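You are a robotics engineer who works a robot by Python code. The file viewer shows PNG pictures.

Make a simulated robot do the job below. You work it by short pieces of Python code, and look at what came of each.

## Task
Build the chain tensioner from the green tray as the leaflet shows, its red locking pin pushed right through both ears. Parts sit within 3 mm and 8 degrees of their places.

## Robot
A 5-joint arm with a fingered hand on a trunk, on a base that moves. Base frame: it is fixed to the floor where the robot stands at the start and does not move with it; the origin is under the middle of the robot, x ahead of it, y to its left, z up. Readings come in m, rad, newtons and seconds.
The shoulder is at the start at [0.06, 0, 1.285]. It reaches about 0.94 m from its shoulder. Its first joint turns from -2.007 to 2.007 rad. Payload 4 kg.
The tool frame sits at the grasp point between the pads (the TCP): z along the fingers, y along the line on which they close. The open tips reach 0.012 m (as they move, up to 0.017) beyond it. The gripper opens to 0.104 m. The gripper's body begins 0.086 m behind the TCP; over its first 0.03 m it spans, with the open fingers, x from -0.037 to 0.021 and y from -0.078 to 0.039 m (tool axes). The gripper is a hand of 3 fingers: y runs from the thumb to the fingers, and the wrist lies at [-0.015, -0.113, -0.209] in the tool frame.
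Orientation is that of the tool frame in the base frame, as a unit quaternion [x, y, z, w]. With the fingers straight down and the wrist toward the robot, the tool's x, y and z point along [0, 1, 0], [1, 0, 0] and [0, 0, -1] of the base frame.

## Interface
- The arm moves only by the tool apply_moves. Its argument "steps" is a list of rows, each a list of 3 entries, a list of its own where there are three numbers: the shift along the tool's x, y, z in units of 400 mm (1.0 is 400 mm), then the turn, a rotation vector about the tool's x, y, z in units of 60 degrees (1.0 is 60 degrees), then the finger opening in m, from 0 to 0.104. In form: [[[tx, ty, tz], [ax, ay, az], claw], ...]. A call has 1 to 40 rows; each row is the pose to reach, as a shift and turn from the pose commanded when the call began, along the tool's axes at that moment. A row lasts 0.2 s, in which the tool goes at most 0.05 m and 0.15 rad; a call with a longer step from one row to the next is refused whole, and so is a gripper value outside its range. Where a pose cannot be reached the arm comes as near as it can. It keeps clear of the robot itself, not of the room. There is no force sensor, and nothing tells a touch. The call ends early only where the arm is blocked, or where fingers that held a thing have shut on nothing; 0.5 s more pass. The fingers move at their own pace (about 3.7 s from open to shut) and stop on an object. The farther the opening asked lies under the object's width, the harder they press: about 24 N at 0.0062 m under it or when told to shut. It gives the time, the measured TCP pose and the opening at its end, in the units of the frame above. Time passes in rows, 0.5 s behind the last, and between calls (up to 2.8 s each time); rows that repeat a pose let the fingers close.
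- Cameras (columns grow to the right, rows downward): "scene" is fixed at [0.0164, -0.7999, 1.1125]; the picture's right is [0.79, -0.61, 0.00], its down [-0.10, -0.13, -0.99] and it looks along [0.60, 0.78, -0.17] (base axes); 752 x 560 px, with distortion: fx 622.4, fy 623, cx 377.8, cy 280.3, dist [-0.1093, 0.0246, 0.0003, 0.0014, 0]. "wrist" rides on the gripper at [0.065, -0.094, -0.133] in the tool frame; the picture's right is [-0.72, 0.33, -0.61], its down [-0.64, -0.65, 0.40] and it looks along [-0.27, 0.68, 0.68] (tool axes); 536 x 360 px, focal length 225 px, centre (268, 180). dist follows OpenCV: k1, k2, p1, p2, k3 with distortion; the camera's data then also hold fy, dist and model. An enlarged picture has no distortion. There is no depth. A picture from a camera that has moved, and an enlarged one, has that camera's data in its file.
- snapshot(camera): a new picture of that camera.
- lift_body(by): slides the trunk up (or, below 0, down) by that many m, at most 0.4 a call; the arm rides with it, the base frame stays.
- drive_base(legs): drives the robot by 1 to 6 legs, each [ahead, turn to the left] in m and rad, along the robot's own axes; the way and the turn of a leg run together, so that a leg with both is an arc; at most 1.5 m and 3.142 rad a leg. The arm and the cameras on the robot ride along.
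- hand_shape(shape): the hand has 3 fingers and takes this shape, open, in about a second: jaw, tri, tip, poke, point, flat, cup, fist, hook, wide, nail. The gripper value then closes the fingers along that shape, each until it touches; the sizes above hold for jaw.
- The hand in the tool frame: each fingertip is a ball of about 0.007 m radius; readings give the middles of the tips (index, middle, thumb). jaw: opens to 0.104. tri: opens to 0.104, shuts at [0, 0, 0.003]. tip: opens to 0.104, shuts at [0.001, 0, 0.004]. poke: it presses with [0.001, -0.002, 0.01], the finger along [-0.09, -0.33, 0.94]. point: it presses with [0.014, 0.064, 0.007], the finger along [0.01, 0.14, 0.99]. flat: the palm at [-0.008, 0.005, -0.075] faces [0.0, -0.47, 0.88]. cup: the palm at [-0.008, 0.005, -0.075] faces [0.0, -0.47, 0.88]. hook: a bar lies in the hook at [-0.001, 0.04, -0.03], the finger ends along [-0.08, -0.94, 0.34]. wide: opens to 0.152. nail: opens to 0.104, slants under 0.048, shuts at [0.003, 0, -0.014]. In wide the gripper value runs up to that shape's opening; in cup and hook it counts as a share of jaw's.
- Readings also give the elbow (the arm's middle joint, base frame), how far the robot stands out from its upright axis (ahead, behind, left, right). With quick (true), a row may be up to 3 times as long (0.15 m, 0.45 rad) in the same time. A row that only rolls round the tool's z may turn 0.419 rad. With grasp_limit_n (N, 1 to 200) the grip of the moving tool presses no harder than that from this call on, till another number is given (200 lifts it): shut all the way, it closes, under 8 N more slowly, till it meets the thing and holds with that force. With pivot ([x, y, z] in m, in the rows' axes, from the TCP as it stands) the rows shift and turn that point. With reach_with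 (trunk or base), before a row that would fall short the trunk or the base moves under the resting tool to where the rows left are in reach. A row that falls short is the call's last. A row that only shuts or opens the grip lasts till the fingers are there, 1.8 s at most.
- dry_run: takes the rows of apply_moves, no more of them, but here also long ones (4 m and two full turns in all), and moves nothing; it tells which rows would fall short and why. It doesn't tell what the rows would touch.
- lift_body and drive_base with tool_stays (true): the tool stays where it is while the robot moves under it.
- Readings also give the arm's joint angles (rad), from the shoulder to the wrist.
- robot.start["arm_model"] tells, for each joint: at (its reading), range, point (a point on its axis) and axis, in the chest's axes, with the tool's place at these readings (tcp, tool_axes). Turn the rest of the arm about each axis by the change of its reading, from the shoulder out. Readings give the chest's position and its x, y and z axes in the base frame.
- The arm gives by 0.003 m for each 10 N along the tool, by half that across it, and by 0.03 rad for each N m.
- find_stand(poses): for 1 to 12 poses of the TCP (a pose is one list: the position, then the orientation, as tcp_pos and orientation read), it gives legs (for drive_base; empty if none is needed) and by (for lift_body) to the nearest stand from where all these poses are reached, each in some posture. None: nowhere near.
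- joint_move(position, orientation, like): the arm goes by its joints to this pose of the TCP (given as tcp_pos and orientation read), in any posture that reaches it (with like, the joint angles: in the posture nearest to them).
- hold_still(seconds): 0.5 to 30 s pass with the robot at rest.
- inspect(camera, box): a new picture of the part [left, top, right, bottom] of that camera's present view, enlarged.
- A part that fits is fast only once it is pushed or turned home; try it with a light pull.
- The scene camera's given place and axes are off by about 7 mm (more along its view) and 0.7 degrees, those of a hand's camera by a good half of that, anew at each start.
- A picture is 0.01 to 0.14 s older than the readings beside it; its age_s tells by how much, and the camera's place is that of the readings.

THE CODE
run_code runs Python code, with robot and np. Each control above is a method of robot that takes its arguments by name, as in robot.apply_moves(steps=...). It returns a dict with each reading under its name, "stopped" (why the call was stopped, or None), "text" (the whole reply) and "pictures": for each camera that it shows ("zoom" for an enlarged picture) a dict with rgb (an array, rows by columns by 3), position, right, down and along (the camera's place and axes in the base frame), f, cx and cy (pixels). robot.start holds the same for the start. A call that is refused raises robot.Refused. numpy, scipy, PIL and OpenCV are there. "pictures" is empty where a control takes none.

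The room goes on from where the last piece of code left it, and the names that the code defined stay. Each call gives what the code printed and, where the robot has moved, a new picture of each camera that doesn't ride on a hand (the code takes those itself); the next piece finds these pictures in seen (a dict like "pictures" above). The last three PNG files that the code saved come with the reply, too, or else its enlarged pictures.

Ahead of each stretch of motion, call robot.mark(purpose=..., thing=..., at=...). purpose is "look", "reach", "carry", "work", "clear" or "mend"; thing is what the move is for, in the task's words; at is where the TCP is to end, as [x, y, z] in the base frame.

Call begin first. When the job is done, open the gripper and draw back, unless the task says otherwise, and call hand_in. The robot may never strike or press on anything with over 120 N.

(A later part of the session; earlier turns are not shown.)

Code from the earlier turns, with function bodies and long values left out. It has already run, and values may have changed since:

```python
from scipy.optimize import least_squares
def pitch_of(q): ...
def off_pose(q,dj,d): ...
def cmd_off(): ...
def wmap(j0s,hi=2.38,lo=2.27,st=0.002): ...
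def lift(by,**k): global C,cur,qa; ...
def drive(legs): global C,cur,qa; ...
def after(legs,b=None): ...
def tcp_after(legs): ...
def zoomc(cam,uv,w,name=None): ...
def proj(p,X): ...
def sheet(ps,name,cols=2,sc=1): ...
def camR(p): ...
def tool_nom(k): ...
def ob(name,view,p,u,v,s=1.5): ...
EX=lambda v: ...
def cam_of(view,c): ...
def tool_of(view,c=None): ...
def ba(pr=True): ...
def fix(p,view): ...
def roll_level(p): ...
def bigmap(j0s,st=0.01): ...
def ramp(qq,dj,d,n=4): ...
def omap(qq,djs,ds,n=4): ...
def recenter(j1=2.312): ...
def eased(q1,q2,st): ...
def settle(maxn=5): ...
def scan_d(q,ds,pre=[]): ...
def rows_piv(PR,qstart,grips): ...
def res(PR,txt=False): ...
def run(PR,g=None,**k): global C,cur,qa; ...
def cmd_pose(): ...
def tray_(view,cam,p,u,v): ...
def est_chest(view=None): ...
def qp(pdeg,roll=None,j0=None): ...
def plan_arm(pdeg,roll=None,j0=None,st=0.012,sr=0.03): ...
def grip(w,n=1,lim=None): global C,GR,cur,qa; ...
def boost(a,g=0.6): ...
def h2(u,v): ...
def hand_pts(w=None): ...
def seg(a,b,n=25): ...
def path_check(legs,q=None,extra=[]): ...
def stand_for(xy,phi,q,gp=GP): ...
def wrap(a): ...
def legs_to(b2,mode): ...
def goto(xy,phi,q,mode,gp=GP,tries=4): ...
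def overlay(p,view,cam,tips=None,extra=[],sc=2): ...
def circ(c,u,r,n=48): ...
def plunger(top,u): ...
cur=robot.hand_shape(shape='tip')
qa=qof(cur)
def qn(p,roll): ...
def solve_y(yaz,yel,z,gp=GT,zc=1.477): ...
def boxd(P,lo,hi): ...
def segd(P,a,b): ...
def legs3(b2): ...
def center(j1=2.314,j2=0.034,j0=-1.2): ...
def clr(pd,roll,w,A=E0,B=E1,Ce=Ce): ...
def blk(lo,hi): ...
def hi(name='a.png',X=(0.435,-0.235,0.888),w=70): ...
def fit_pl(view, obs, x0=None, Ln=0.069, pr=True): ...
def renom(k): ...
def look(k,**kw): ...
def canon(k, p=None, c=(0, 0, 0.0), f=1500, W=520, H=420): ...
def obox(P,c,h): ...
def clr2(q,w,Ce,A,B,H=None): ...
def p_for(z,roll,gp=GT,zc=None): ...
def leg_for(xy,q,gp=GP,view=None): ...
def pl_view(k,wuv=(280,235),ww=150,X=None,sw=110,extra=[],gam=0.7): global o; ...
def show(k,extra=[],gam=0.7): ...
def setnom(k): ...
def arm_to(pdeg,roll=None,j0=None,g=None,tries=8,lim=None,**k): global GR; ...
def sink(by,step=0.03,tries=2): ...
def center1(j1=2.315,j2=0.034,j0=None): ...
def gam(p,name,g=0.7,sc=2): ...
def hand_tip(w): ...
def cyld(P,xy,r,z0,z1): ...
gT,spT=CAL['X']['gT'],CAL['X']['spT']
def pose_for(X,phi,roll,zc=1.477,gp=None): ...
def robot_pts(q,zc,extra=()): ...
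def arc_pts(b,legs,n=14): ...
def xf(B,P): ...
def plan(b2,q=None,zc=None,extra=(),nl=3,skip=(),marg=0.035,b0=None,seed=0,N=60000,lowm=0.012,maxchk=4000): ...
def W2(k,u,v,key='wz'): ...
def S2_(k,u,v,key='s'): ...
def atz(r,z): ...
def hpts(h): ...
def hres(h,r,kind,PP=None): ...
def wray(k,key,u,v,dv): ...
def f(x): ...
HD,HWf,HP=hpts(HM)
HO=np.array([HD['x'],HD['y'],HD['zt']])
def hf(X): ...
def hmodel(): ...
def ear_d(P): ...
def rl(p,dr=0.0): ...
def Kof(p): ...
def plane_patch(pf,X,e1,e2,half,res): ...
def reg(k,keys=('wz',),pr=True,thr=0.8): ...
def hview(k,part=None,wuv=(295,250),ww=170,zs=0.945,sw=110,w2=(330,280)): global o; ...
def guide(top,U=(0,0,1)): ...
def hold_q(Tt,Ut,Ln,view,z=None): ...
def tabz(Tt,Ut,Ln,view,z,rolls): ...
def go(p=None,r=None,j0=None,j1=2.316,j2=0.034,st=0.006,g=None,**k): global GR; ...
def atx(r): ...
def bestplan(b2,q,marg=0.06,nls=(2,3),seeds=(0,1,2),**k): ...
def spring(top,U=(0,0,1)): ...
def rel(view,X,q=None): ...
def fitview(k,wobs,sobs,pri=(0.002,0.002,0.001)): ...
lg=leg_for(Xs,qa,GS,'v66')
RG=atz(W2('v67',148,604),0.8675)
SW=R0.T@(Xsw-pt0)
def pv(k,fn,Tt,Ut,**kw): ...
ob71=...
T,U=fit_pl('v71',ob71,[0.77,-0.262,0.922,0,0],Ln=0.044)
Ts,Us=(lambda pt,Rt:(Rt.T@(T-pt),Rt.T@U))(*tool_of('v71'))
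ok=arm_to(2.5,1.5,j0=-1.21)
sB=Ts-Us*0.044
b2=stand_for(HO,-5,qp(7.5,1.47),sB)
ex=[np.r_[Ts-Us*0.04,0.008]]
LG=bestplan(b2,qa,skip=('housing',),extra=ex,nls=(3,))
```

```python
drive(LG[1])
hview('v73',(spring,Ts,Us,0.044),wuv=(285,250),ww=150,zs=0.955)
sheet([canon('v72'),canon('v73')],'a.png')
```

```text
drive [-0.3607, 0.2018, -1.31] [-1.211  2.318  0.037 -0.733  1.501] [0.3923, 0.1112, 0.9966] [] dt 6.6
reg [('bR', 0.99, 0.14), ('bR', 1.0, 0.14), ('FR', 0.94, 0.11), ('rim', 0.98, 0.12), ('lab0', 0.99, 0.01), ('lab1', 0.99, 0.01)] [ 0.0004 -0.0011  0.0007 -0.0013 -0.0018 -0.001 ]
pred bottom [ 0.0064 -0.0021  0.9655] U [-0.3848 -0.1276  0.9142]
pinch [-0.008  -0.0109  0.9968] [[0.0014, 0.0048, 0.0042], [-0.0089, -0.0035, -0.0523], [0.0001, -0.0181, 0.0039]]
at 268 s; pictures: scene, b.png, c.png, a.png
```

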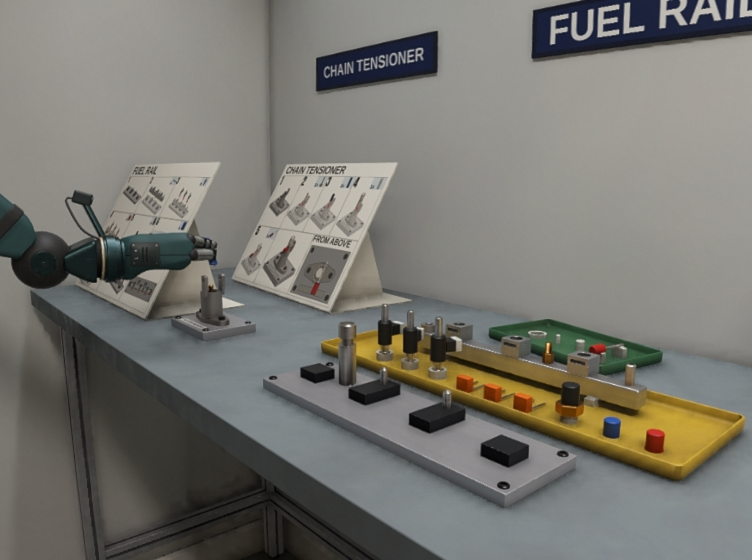

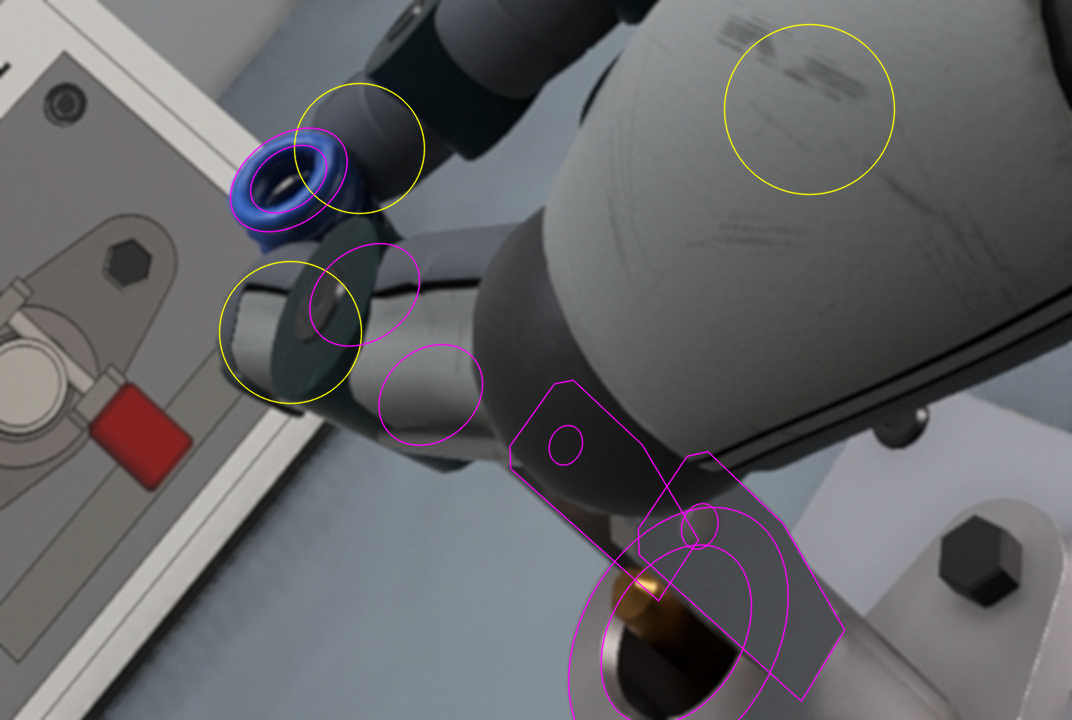

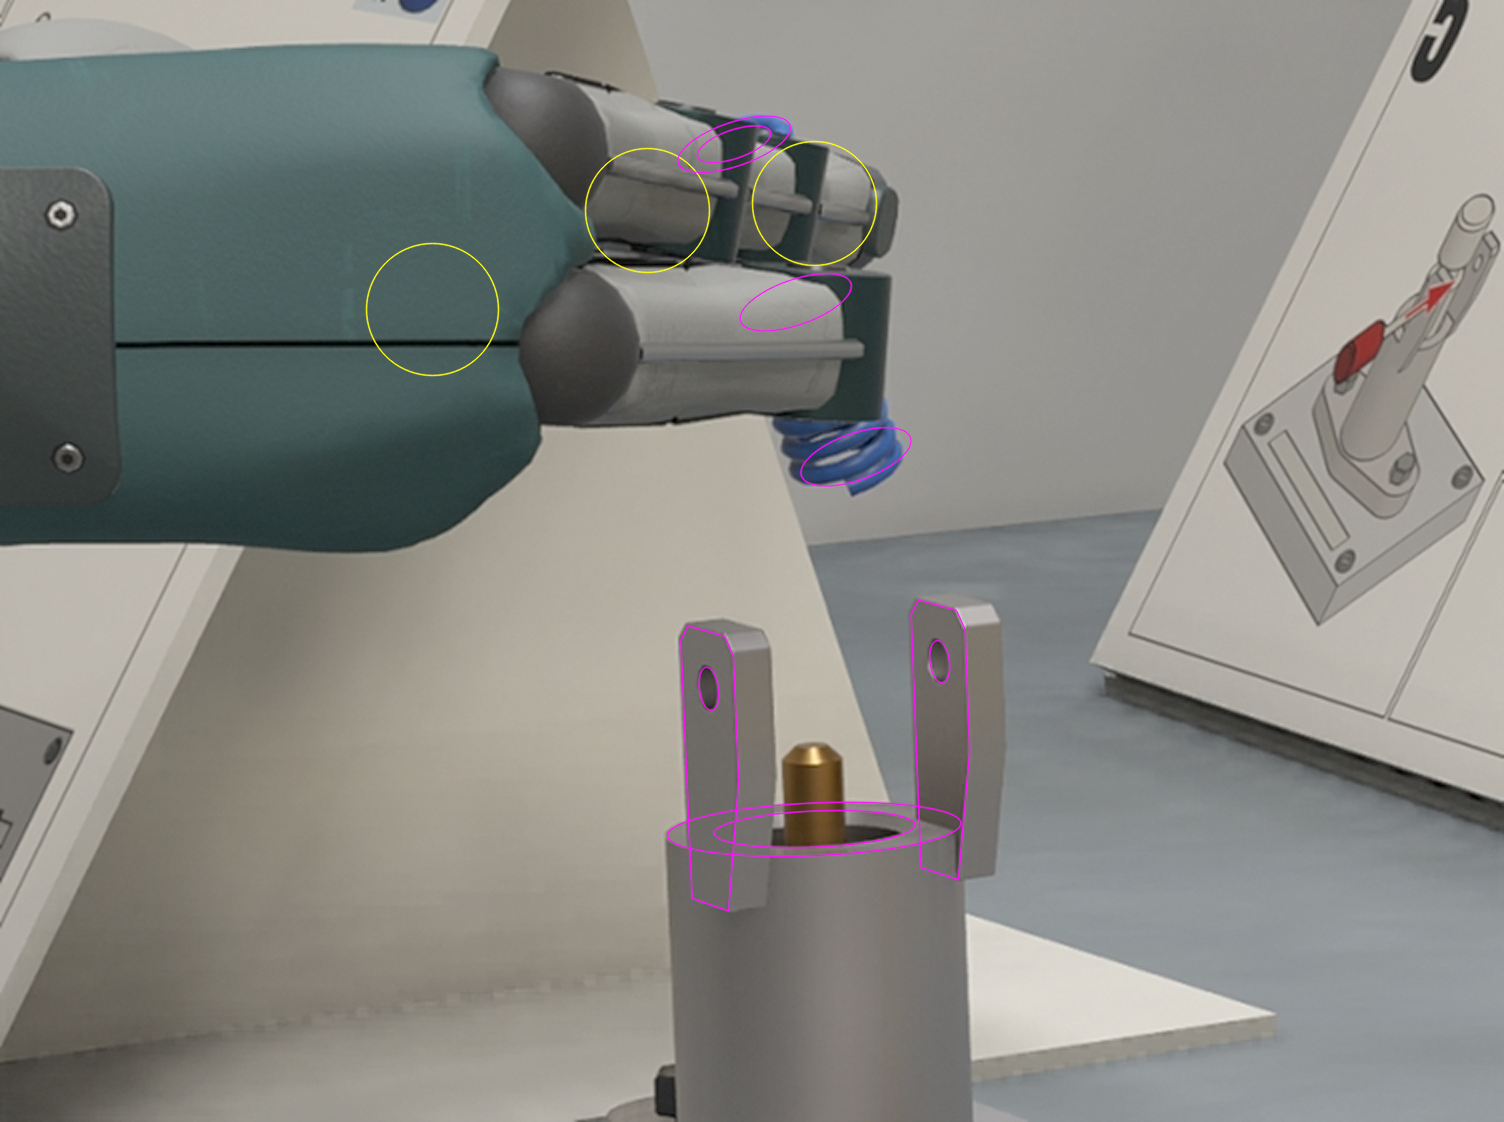

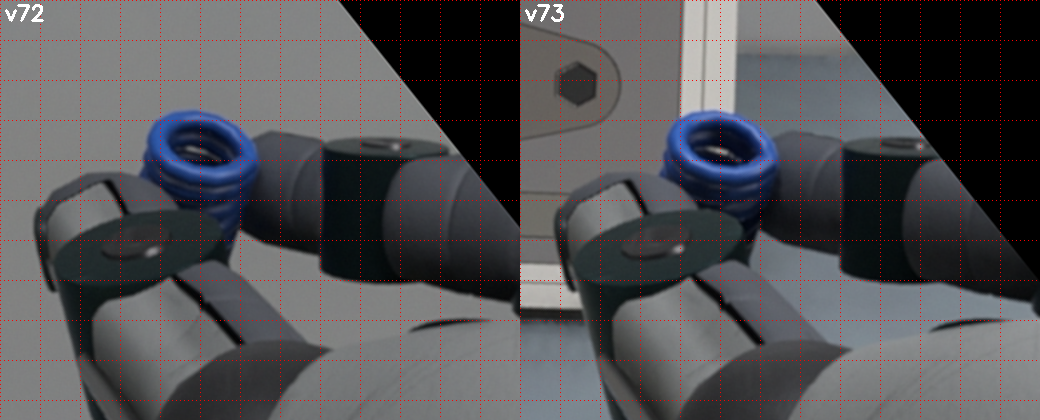

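```python
def fit_tool(obs,T0,U0,prior=None,Ln=0.044):
    rays=[]
    for k,c,a,b,kind,h,rr in obs:
        oo,d=W2(k,a,b) if c=='w' else (S2_(k,a,b) if c=='s' else (W2(k,a,b,c) if c[0]=='w' else S2_(k,a,b,c)));pt,Rt=tool_of(k);d=Rt.T@d;rays.append((Rt.T@(oo-pt),d/np.linalg.norm(d)))
    e1=np.cross(U0,[0,1,0]);e1/=np.linalg.norm(e1);e2=np.cross(U0,e1)
    def un(x):U=U0+x[3]*e1+x[4]*e2;return T0+x[:3],U/np.linalg.norm(U)
    def f(x):
        T,U=un(x);r=[]
        for (oo,d),(k,c,a,b,kind,h,rr) in zip(rays,obs):
            if kind=='c':r+=list(np.cross(T-U*h-oo,d))
            elif kind=='s':n=np.cross(d,U);r.append(abs((T-oo)@n)/np.linalg.norm(n)-rr)
            else:r.append(np.linalg.norm(np.cross(circ(T-U*h,U,rr,1440)-oo,d),axis=1).min())
        if prior is not None:r+=list(x/prior*0.0002)
        return np.array(r)*1000
    s=least_squares(f,np.zeros(5),x_scale=[.001]*3+[.02]*2);T,U=un(s.x)
    print('res',s.fun.round(2));print('tool top',T,'axis',U,'ang %.1f'%np.degrees(np.arctan2(-U[2],U[0])),'end',T-U*Ln);return T,U
ob=[('v71',)+a for a in ob71]+[('v73','s',772,425,'s',0,0.0066),('v73','s',790,472,'s',0,0.0066),('v73','s',902,452,'s',0,0.0066),('v73','s',893,425,'s',0,0.0066),('v73','s',792,128,'s',0,0.0066)]
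Ts,Us=fit_tool(ob,Ts,Us)
tabz(Ts,Us,0.044,'v73',0.9325,np.arange(1.25,1.65,0.05))
```

```text
res [-0.08 -0.19  0.09 -0.02 -0.22 -0.09 -0.14 -0.1   0.07  0.03  0.14 -0.03 -0.07 -0.2  -0.2  -0.15  0.11]
tool top [ 0.0092 -0.005   0.0021] axis [ 0.8984 -0.034  -0.4378] ang 26.0 end [-0.0303 -0.0035  0.0214]
plumb at [21.8946  1.3141] (array([-0.0226, -0.0024,  0.8776]), array([-0., -0.,  1.]))
  r 1.25 p 7.78 [-0.0012 -0.0079  0.9325] [-0.2307  0.0998  0.9679] tilt 14.6
  r 1.30 p 8.29 [-0.0013 -0.0064  0.9325] [-0.2296  0.0525  0.9719] tilt 13.6
  r 1.35 p 8.82 [-0.0013 -0.005   0.9325] [-0.2286  0.0052  0.9735] tilt 13.2
  r 1.40 p 9.37 [-0.0013 -0.0037  0.9325] [-0.2277 -0.042   0.9728] tilt 13.4
  r 1.45 p 9.93 [-0.0013 -0.0026  0.9325] [-0.227  -0.0889  0.9698] tilt 14.1
  r 1.50 p 10.50 [-0.0014 -0.0016  0.9325] [-0.2265 -0.1355  0.9645] tilt 15.3
  r 1.55 p 11.08 [-0.0014 -0.0007  0.9325] [-0.2263 -0.1816  0.957 ] tilt 16.9
  r 1.60 p 11.67 [-0.0014  0.0001  0.9325] [-0.2265 -0.2271  0.9472] tilt 18.7
at 268 s; pictures: none, as the robot has not moved
```

```python
def goto(p,r,j0,n=3,**k):
    for i in range(n):
        go(p,r,j0,**k)
        if abs(np.degrees(pitch_of(qa))-p)<0.35 and abs(qa[4]-r)<0.015:return True
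        if qa[1]<2.306:center1()
    return False
print(goto(8.3,1.355,-1.2175,j1=2.3155,st=0.009))
hview('v74',(spring,Ts,Us,0.044),wuv=(280,248),ww=130)
tabz(Ts,Us,0.044,'v74',0.9315,[qa[4]])
```

```text
[-1.215  2.314  0.035 -0.646  1.37 ] pitch 7.6 [0.3923, 0.114, 0.9744] 0.0007 []
[-1.216  2.314  0.035 -0.641  1.363] pitch 7.9 [0.391, 0.1166, 0.9726] 0.0007 ["out of reach, approached as far as the arm can: row 2 (row 2: the arm would meet the robot's body; short by 0.003 m and 0.017 rad)"]
[-1.218  2.311  0.047 -0.644  1.356] pitch 8.2 [0.3918, 0.1175, 0.9692] 0.0007 []
True
reg [('rim', 0.95, 0.23), ('bL', 0.99, 0.05), ('FR', 0.99, 0.03), ('RL', 1.0, 0.09), ('rim', 0.96, 0.13), ('lab0', 0.98, 0.07), ('lab1', 0.99, 0.06), ('lab2', 0.99, 0.06)] [ 0.0001 -0.0012  0.0005  0.002  -0.0007 -0.0014]
pred bottom [ 0.0008 -0.0003  0.9357] U [-0.2387 -0.0032  0.9711]
pinch [-0.0081 -0.0048  0.9695] [[0.0014, 0.0048, 0.0042], [-0.0089, -0.0035, -0.0523], [0.0001, -0.0181, 0.0039]]
plumb at [21.793  1.311] (array([-0.0211,  0.0021,  0.8782]), array([-0.,  0.,  1.]))
  r 1.36 p 9.20 [-0.0003 -0.0001  0.9315] [-0.222 -0.006  0.975] tilt 12.8
at 271 s; pictures: scene, a.png, b.png, c.png
```

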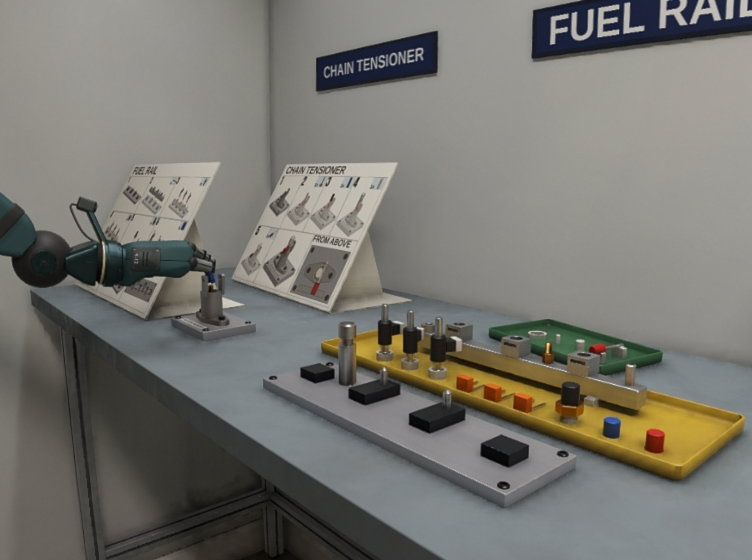

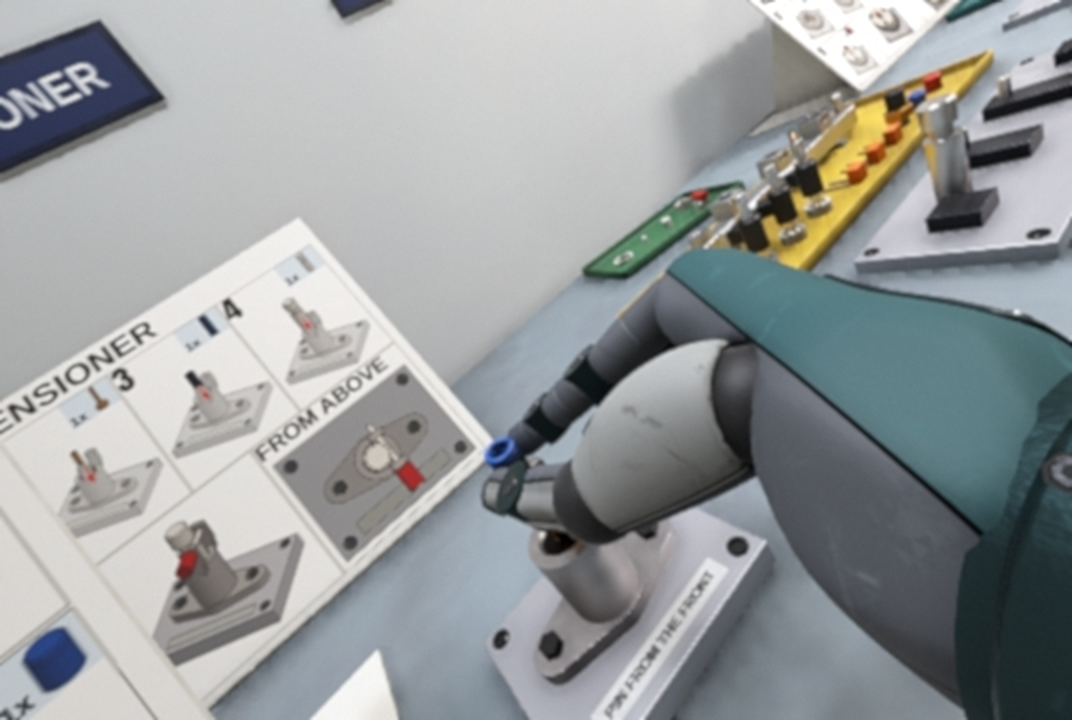

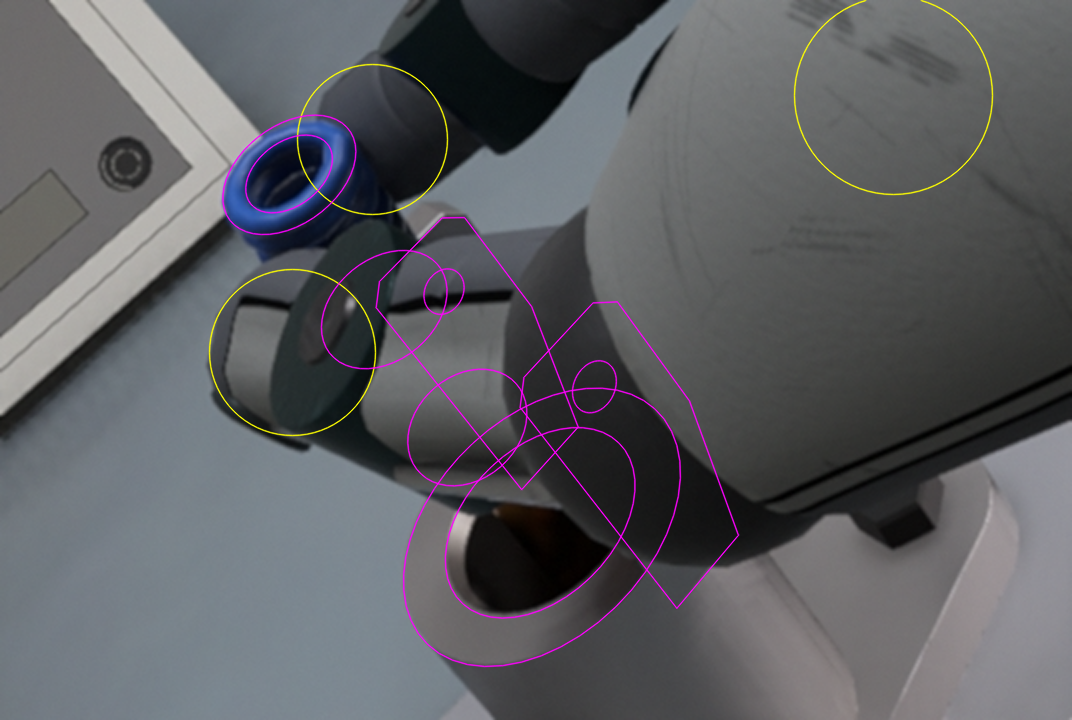

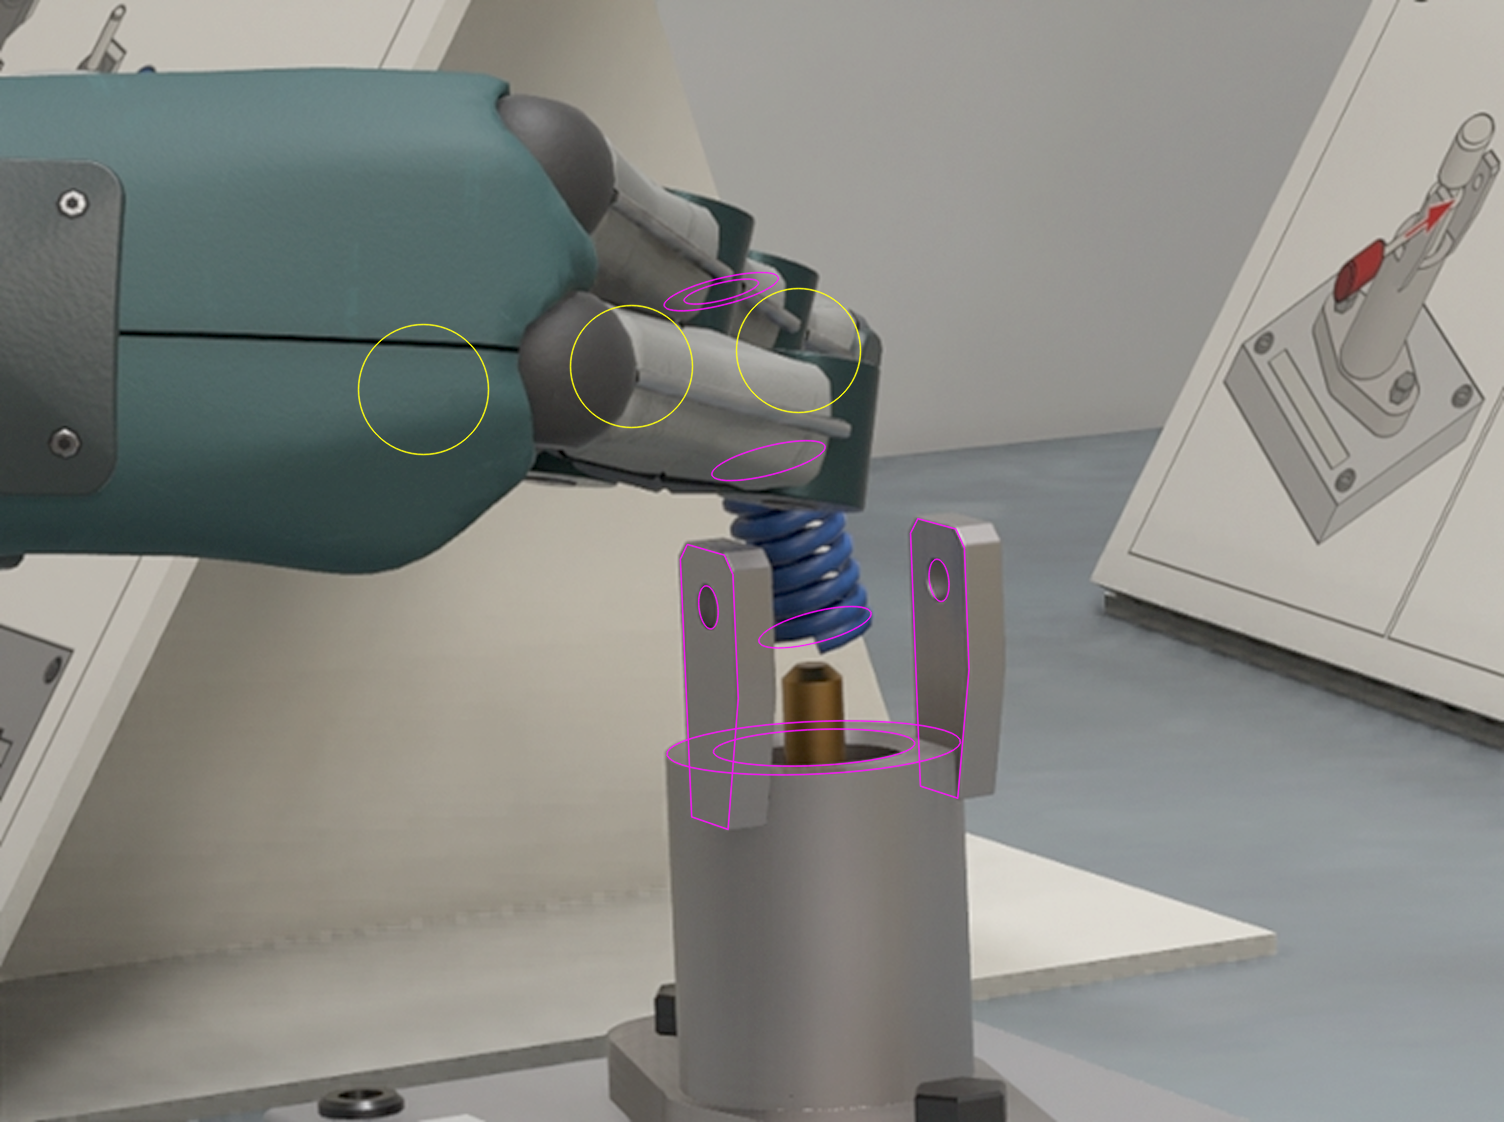

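```python
lift(-0.008)
hview('v75',(spring,Ts,Us,0.044),wuv=(280,248),ww=130)
sheet([canon('v74'),canon('v75')],'a.png')
```

```text
lift -0.008 [-1.218  2.311  0.045 -0.642  1.356] [0.3919, 0.1176, 0.9694] [-0.3599, 0.2079, 1.4778] [-0.99, 0.0] ["stopped: the arm was blocked (arm near the robot's body); the commanded pose is now the measured one"]
reg [('rim', 0.95, 0.22), ('bL', 0.99, 0.06), ('FR', 0.99, 0.03), ('RL', 1.0, 0.07), ('rim', 0.96, 0.13), ('lab0', 0.98, 0.02), ('lab1', 0.99, 0.08), ('lab2', 0.99, 0.07)] [ 0.0001 -0.0012  0.0003  0.0017 -0.0009 -0.0013]
pred bottom [ 0.001  -0.0003  0.9359] U [-0.239  -0.0029  0.971 ]
pinch [-0.008  -0.0047  0.9697] [[0.0014, 0.0048, 0.0042], [-0.0089, -0.0035, -0.0523], [0.0001, -0.0181, 0.0039]]
at 272 s; pictures: scene, b.png, c.png, a.png
```

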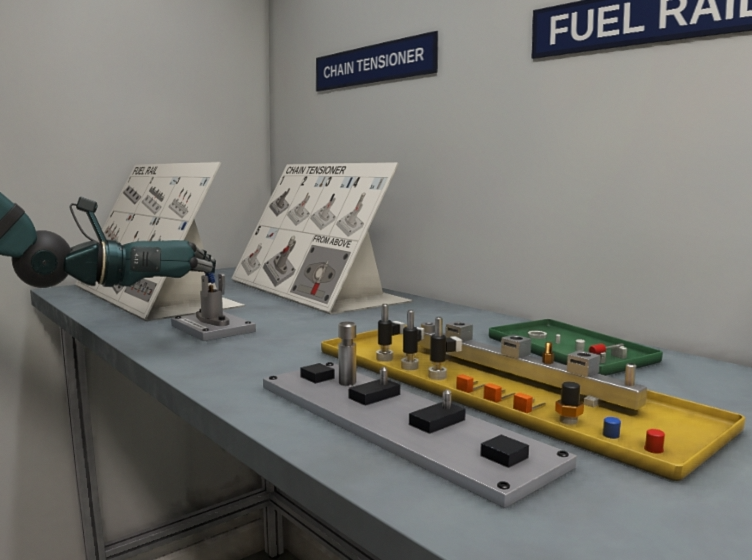

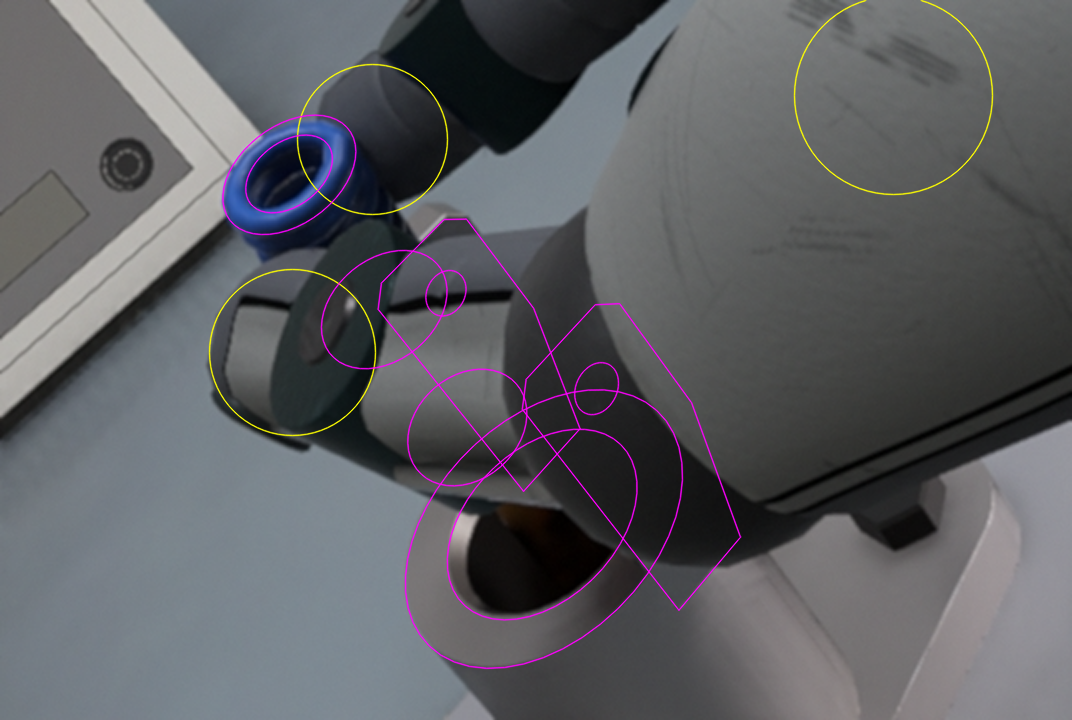

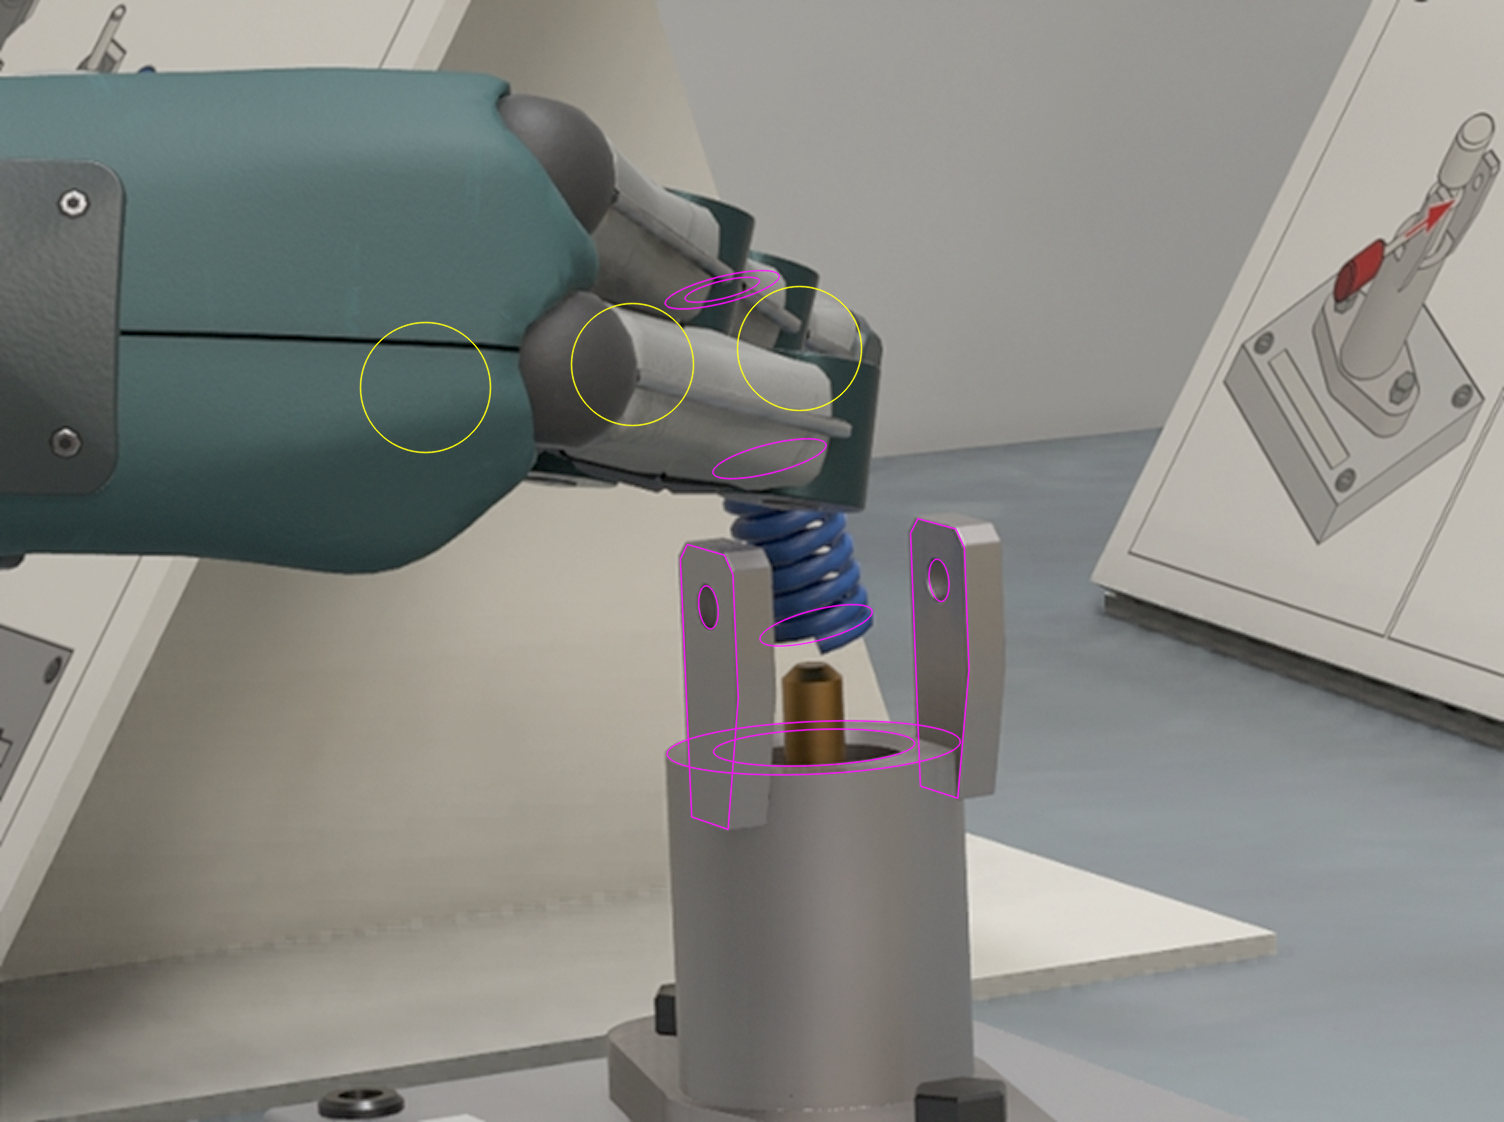

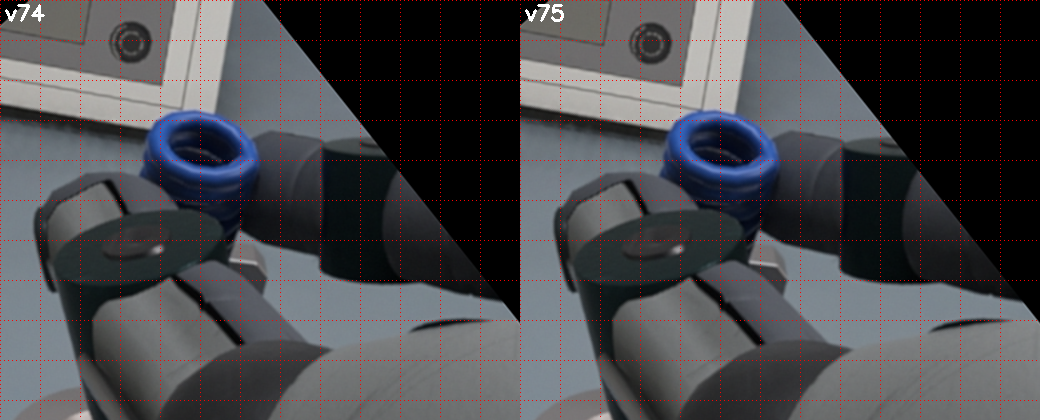

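```python
go(9.8,1.355,-1.2175,j1=2.315,j2=0.034,st=0.005)
hview('v76',(spring,Ts,Us,0.044),wuv=(280,248),ww=130)
sheet([canon('v75'),canon('v76')],'a.png')
```

```text
[-1.218  2.316  0.035 -0.611  1.353] pitch 9.7 [0.3903, 0.1194, 0.9633] 0.0007 []
reg [('bL', 0.99, 0.06), ('FR', 0.99, 0.06), ('RL', 1.0, 0.07), ('lab0', 0.98, 0.02), ('lab1', 0.99, 0.02), ('lab2', 0.99, 0.03)] [-0.0002 -0.0013 -0.0001 -0.0007 -0.0009 -0.0013]
pred bottom [-0.0015  0.0002  0.9293] U [-0.2136 -0.0019  0.9769]
pinch [-0.0096 -0.0043  0.9633] [[0.0014, 0.0048, 0.0042], [-0.0089, -0.0035, -0.0523], [0.0001, -0.0181, 0.0039]]
at 274 s; pictures: scene, b.png, c.png, a.png
```

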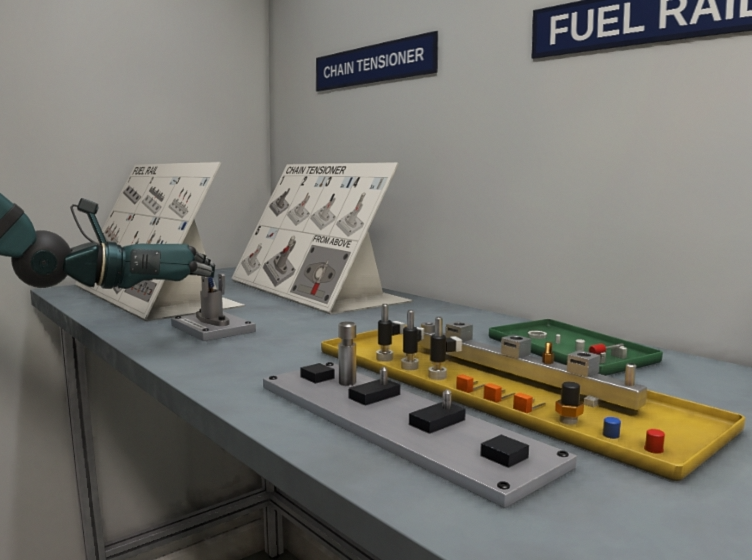

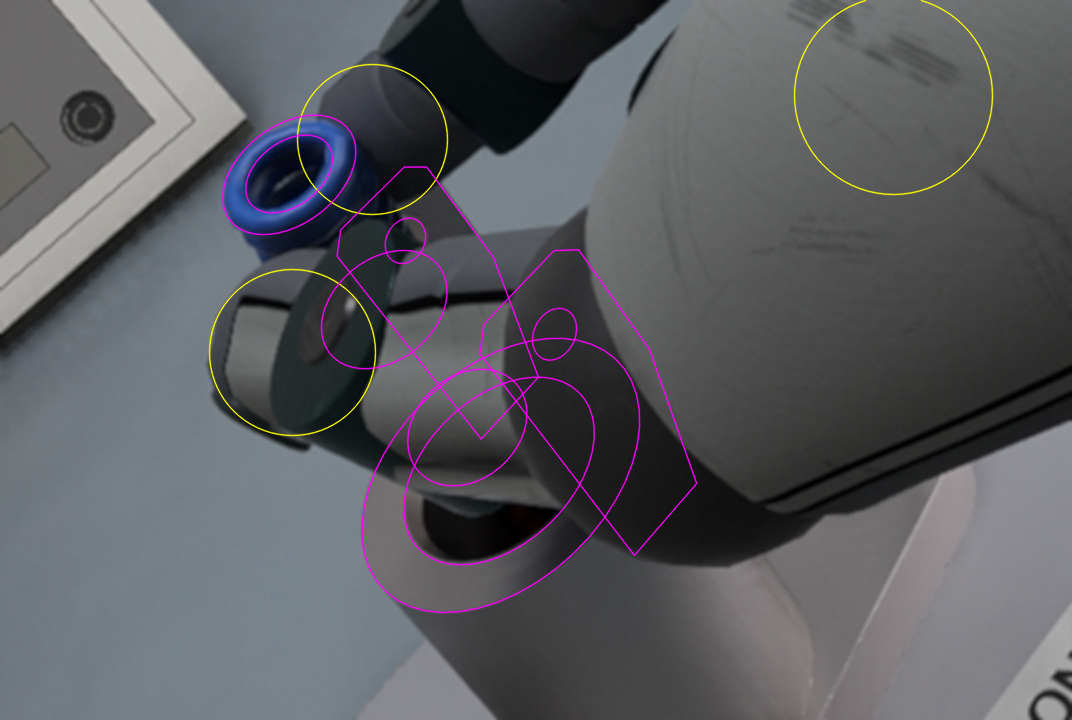

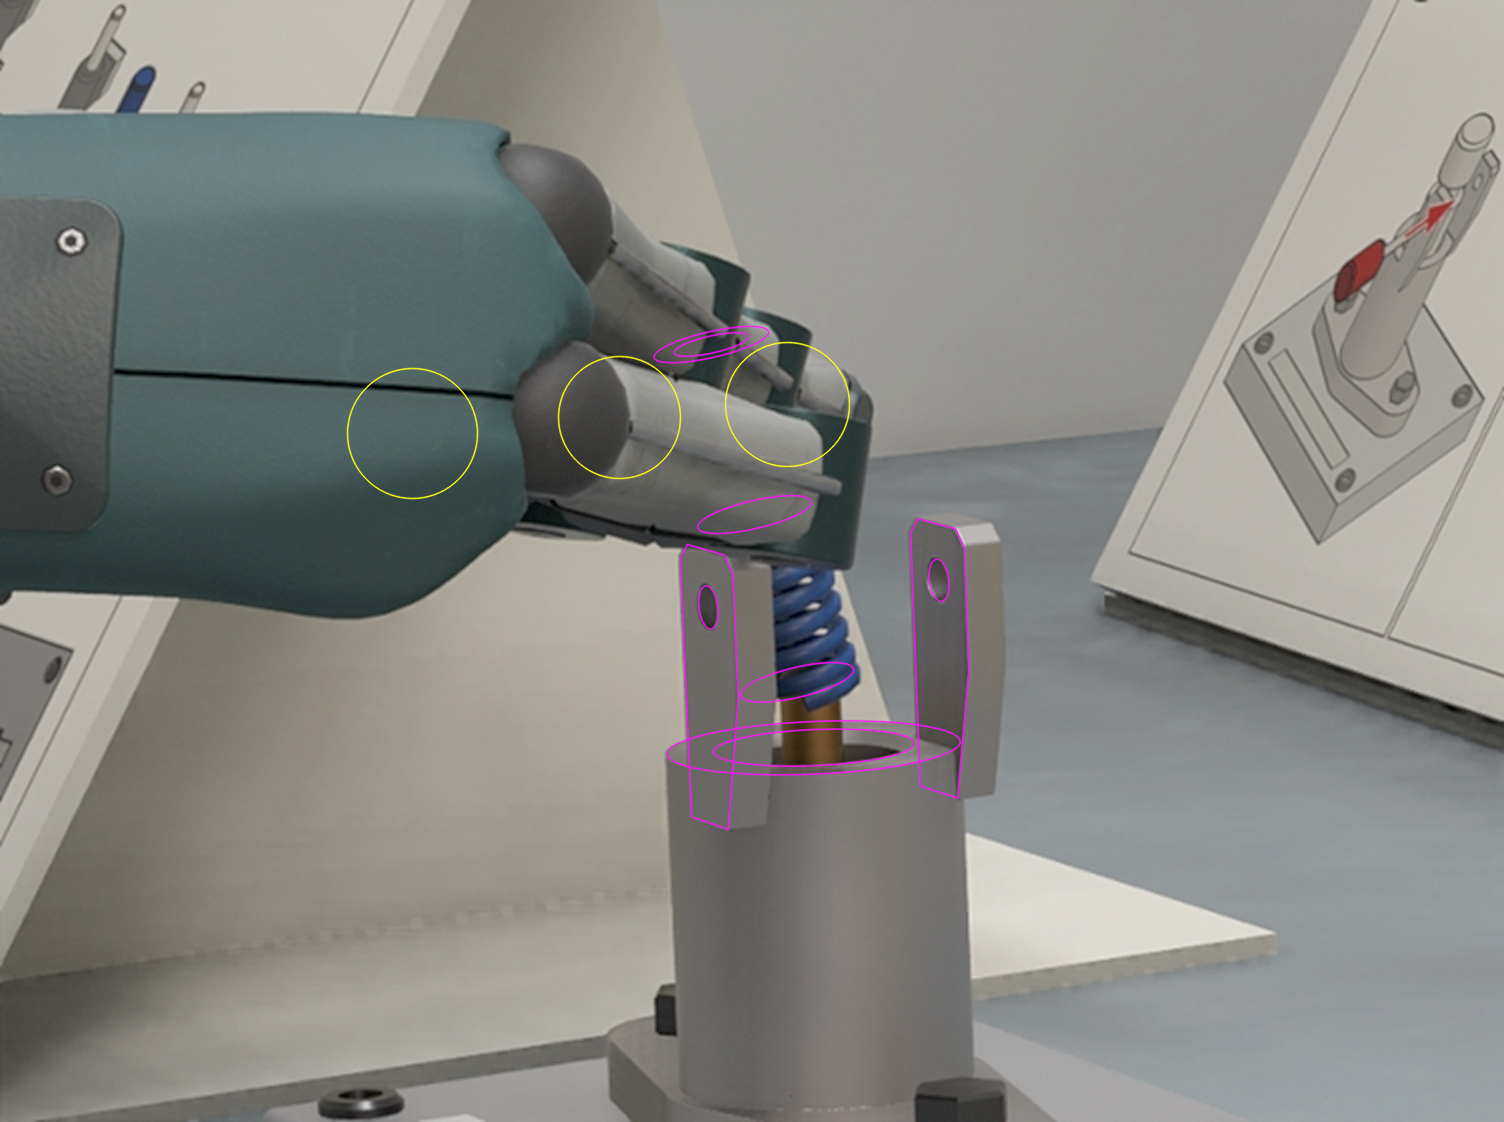

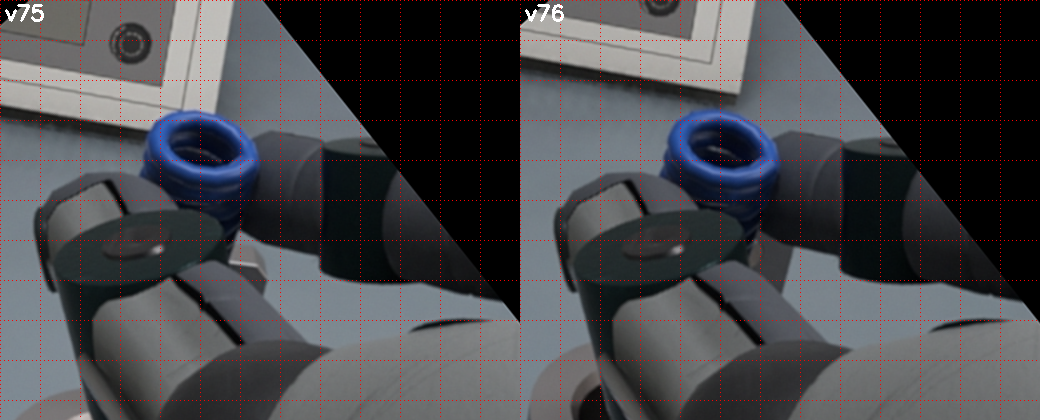

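```python
lift(-0.002)
if not cur['stopped']:
    sP=Ts-Us*0.0085
    hview('v77',(spring,Ts,Us,0.044),wuv=(280,248),ww=130)
    lg=leg_for(HWf(0.0008,0.0003,0),qa,sP,'v77');print(lg)
    drive([lg])
hview('v78',(spring,Ts,Us,0.044),wuv=(280,248),ww=130)
sheet([canon('v76'),canon('v78')],'a.png')
```

```text
lift -0.002 [-1.218  2.309  0.047 -0.614  1.353] [0.3917, 0.1176, 0.9626] [-0.3605, 0.2067, 1.4746] [-0.988, 0.002] []
reg [('bL', 0.98, 0.01), ('FR', 0.99, 0.06), ('RL', 1.0, 0.02), ('lab0', 0.98, 0.02), ('lab1', 0.99, 0.02), ('lab2', 0.99, 0.01)] [ 0.     -0.0004  0.0011 -0.0007 -0.0011 -0.0015]
pred bottom [-0.0008  0.0001  0.9274] U [-0.2115 -0.0023  0.9774]
pinch [-0.0089 -0.0044  0.9614] [[0.0014, 0.0048, 0.0042], [-0.0089, -0.0035, -0.0523], [0.0001, -0.0181, 0.0039]]
error radial 0.0090 left 0.0018  z 0.9621
[0.0251 0.0331]
drive [-0.3535, 0.1833, -1.278] [-1.216  2.307  0.052 -0.618  1.353] [0.3997, 0.1199, 0.962] [] dt 1.3
reg [('bL', 0.98, 0.06), ('FR', 0.99, 0.01), ('RL', 1.0, 0.09), ('lab0', 0.98, 0.01), ('lab1', 0.99, 0.01), ('lab2', 0.99, 0.01)] [ 0.0007 -0.0002  0.0001 -0.0013 -0.0007 -0.0008]
pred bottom [0.008  0.0013 0.9277] U [-0.2123 -0.0075  0.9772]
pinch [ 0.0001 -0.0033  0.9617] [[0.0014, 0.0048, 0.0042], [-0.0089, -0.0035, -0.0523], [0.0001, -0.0181, 0.0039]]
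at 276 s; pictures: scene, b.png, c.png, a.png
```

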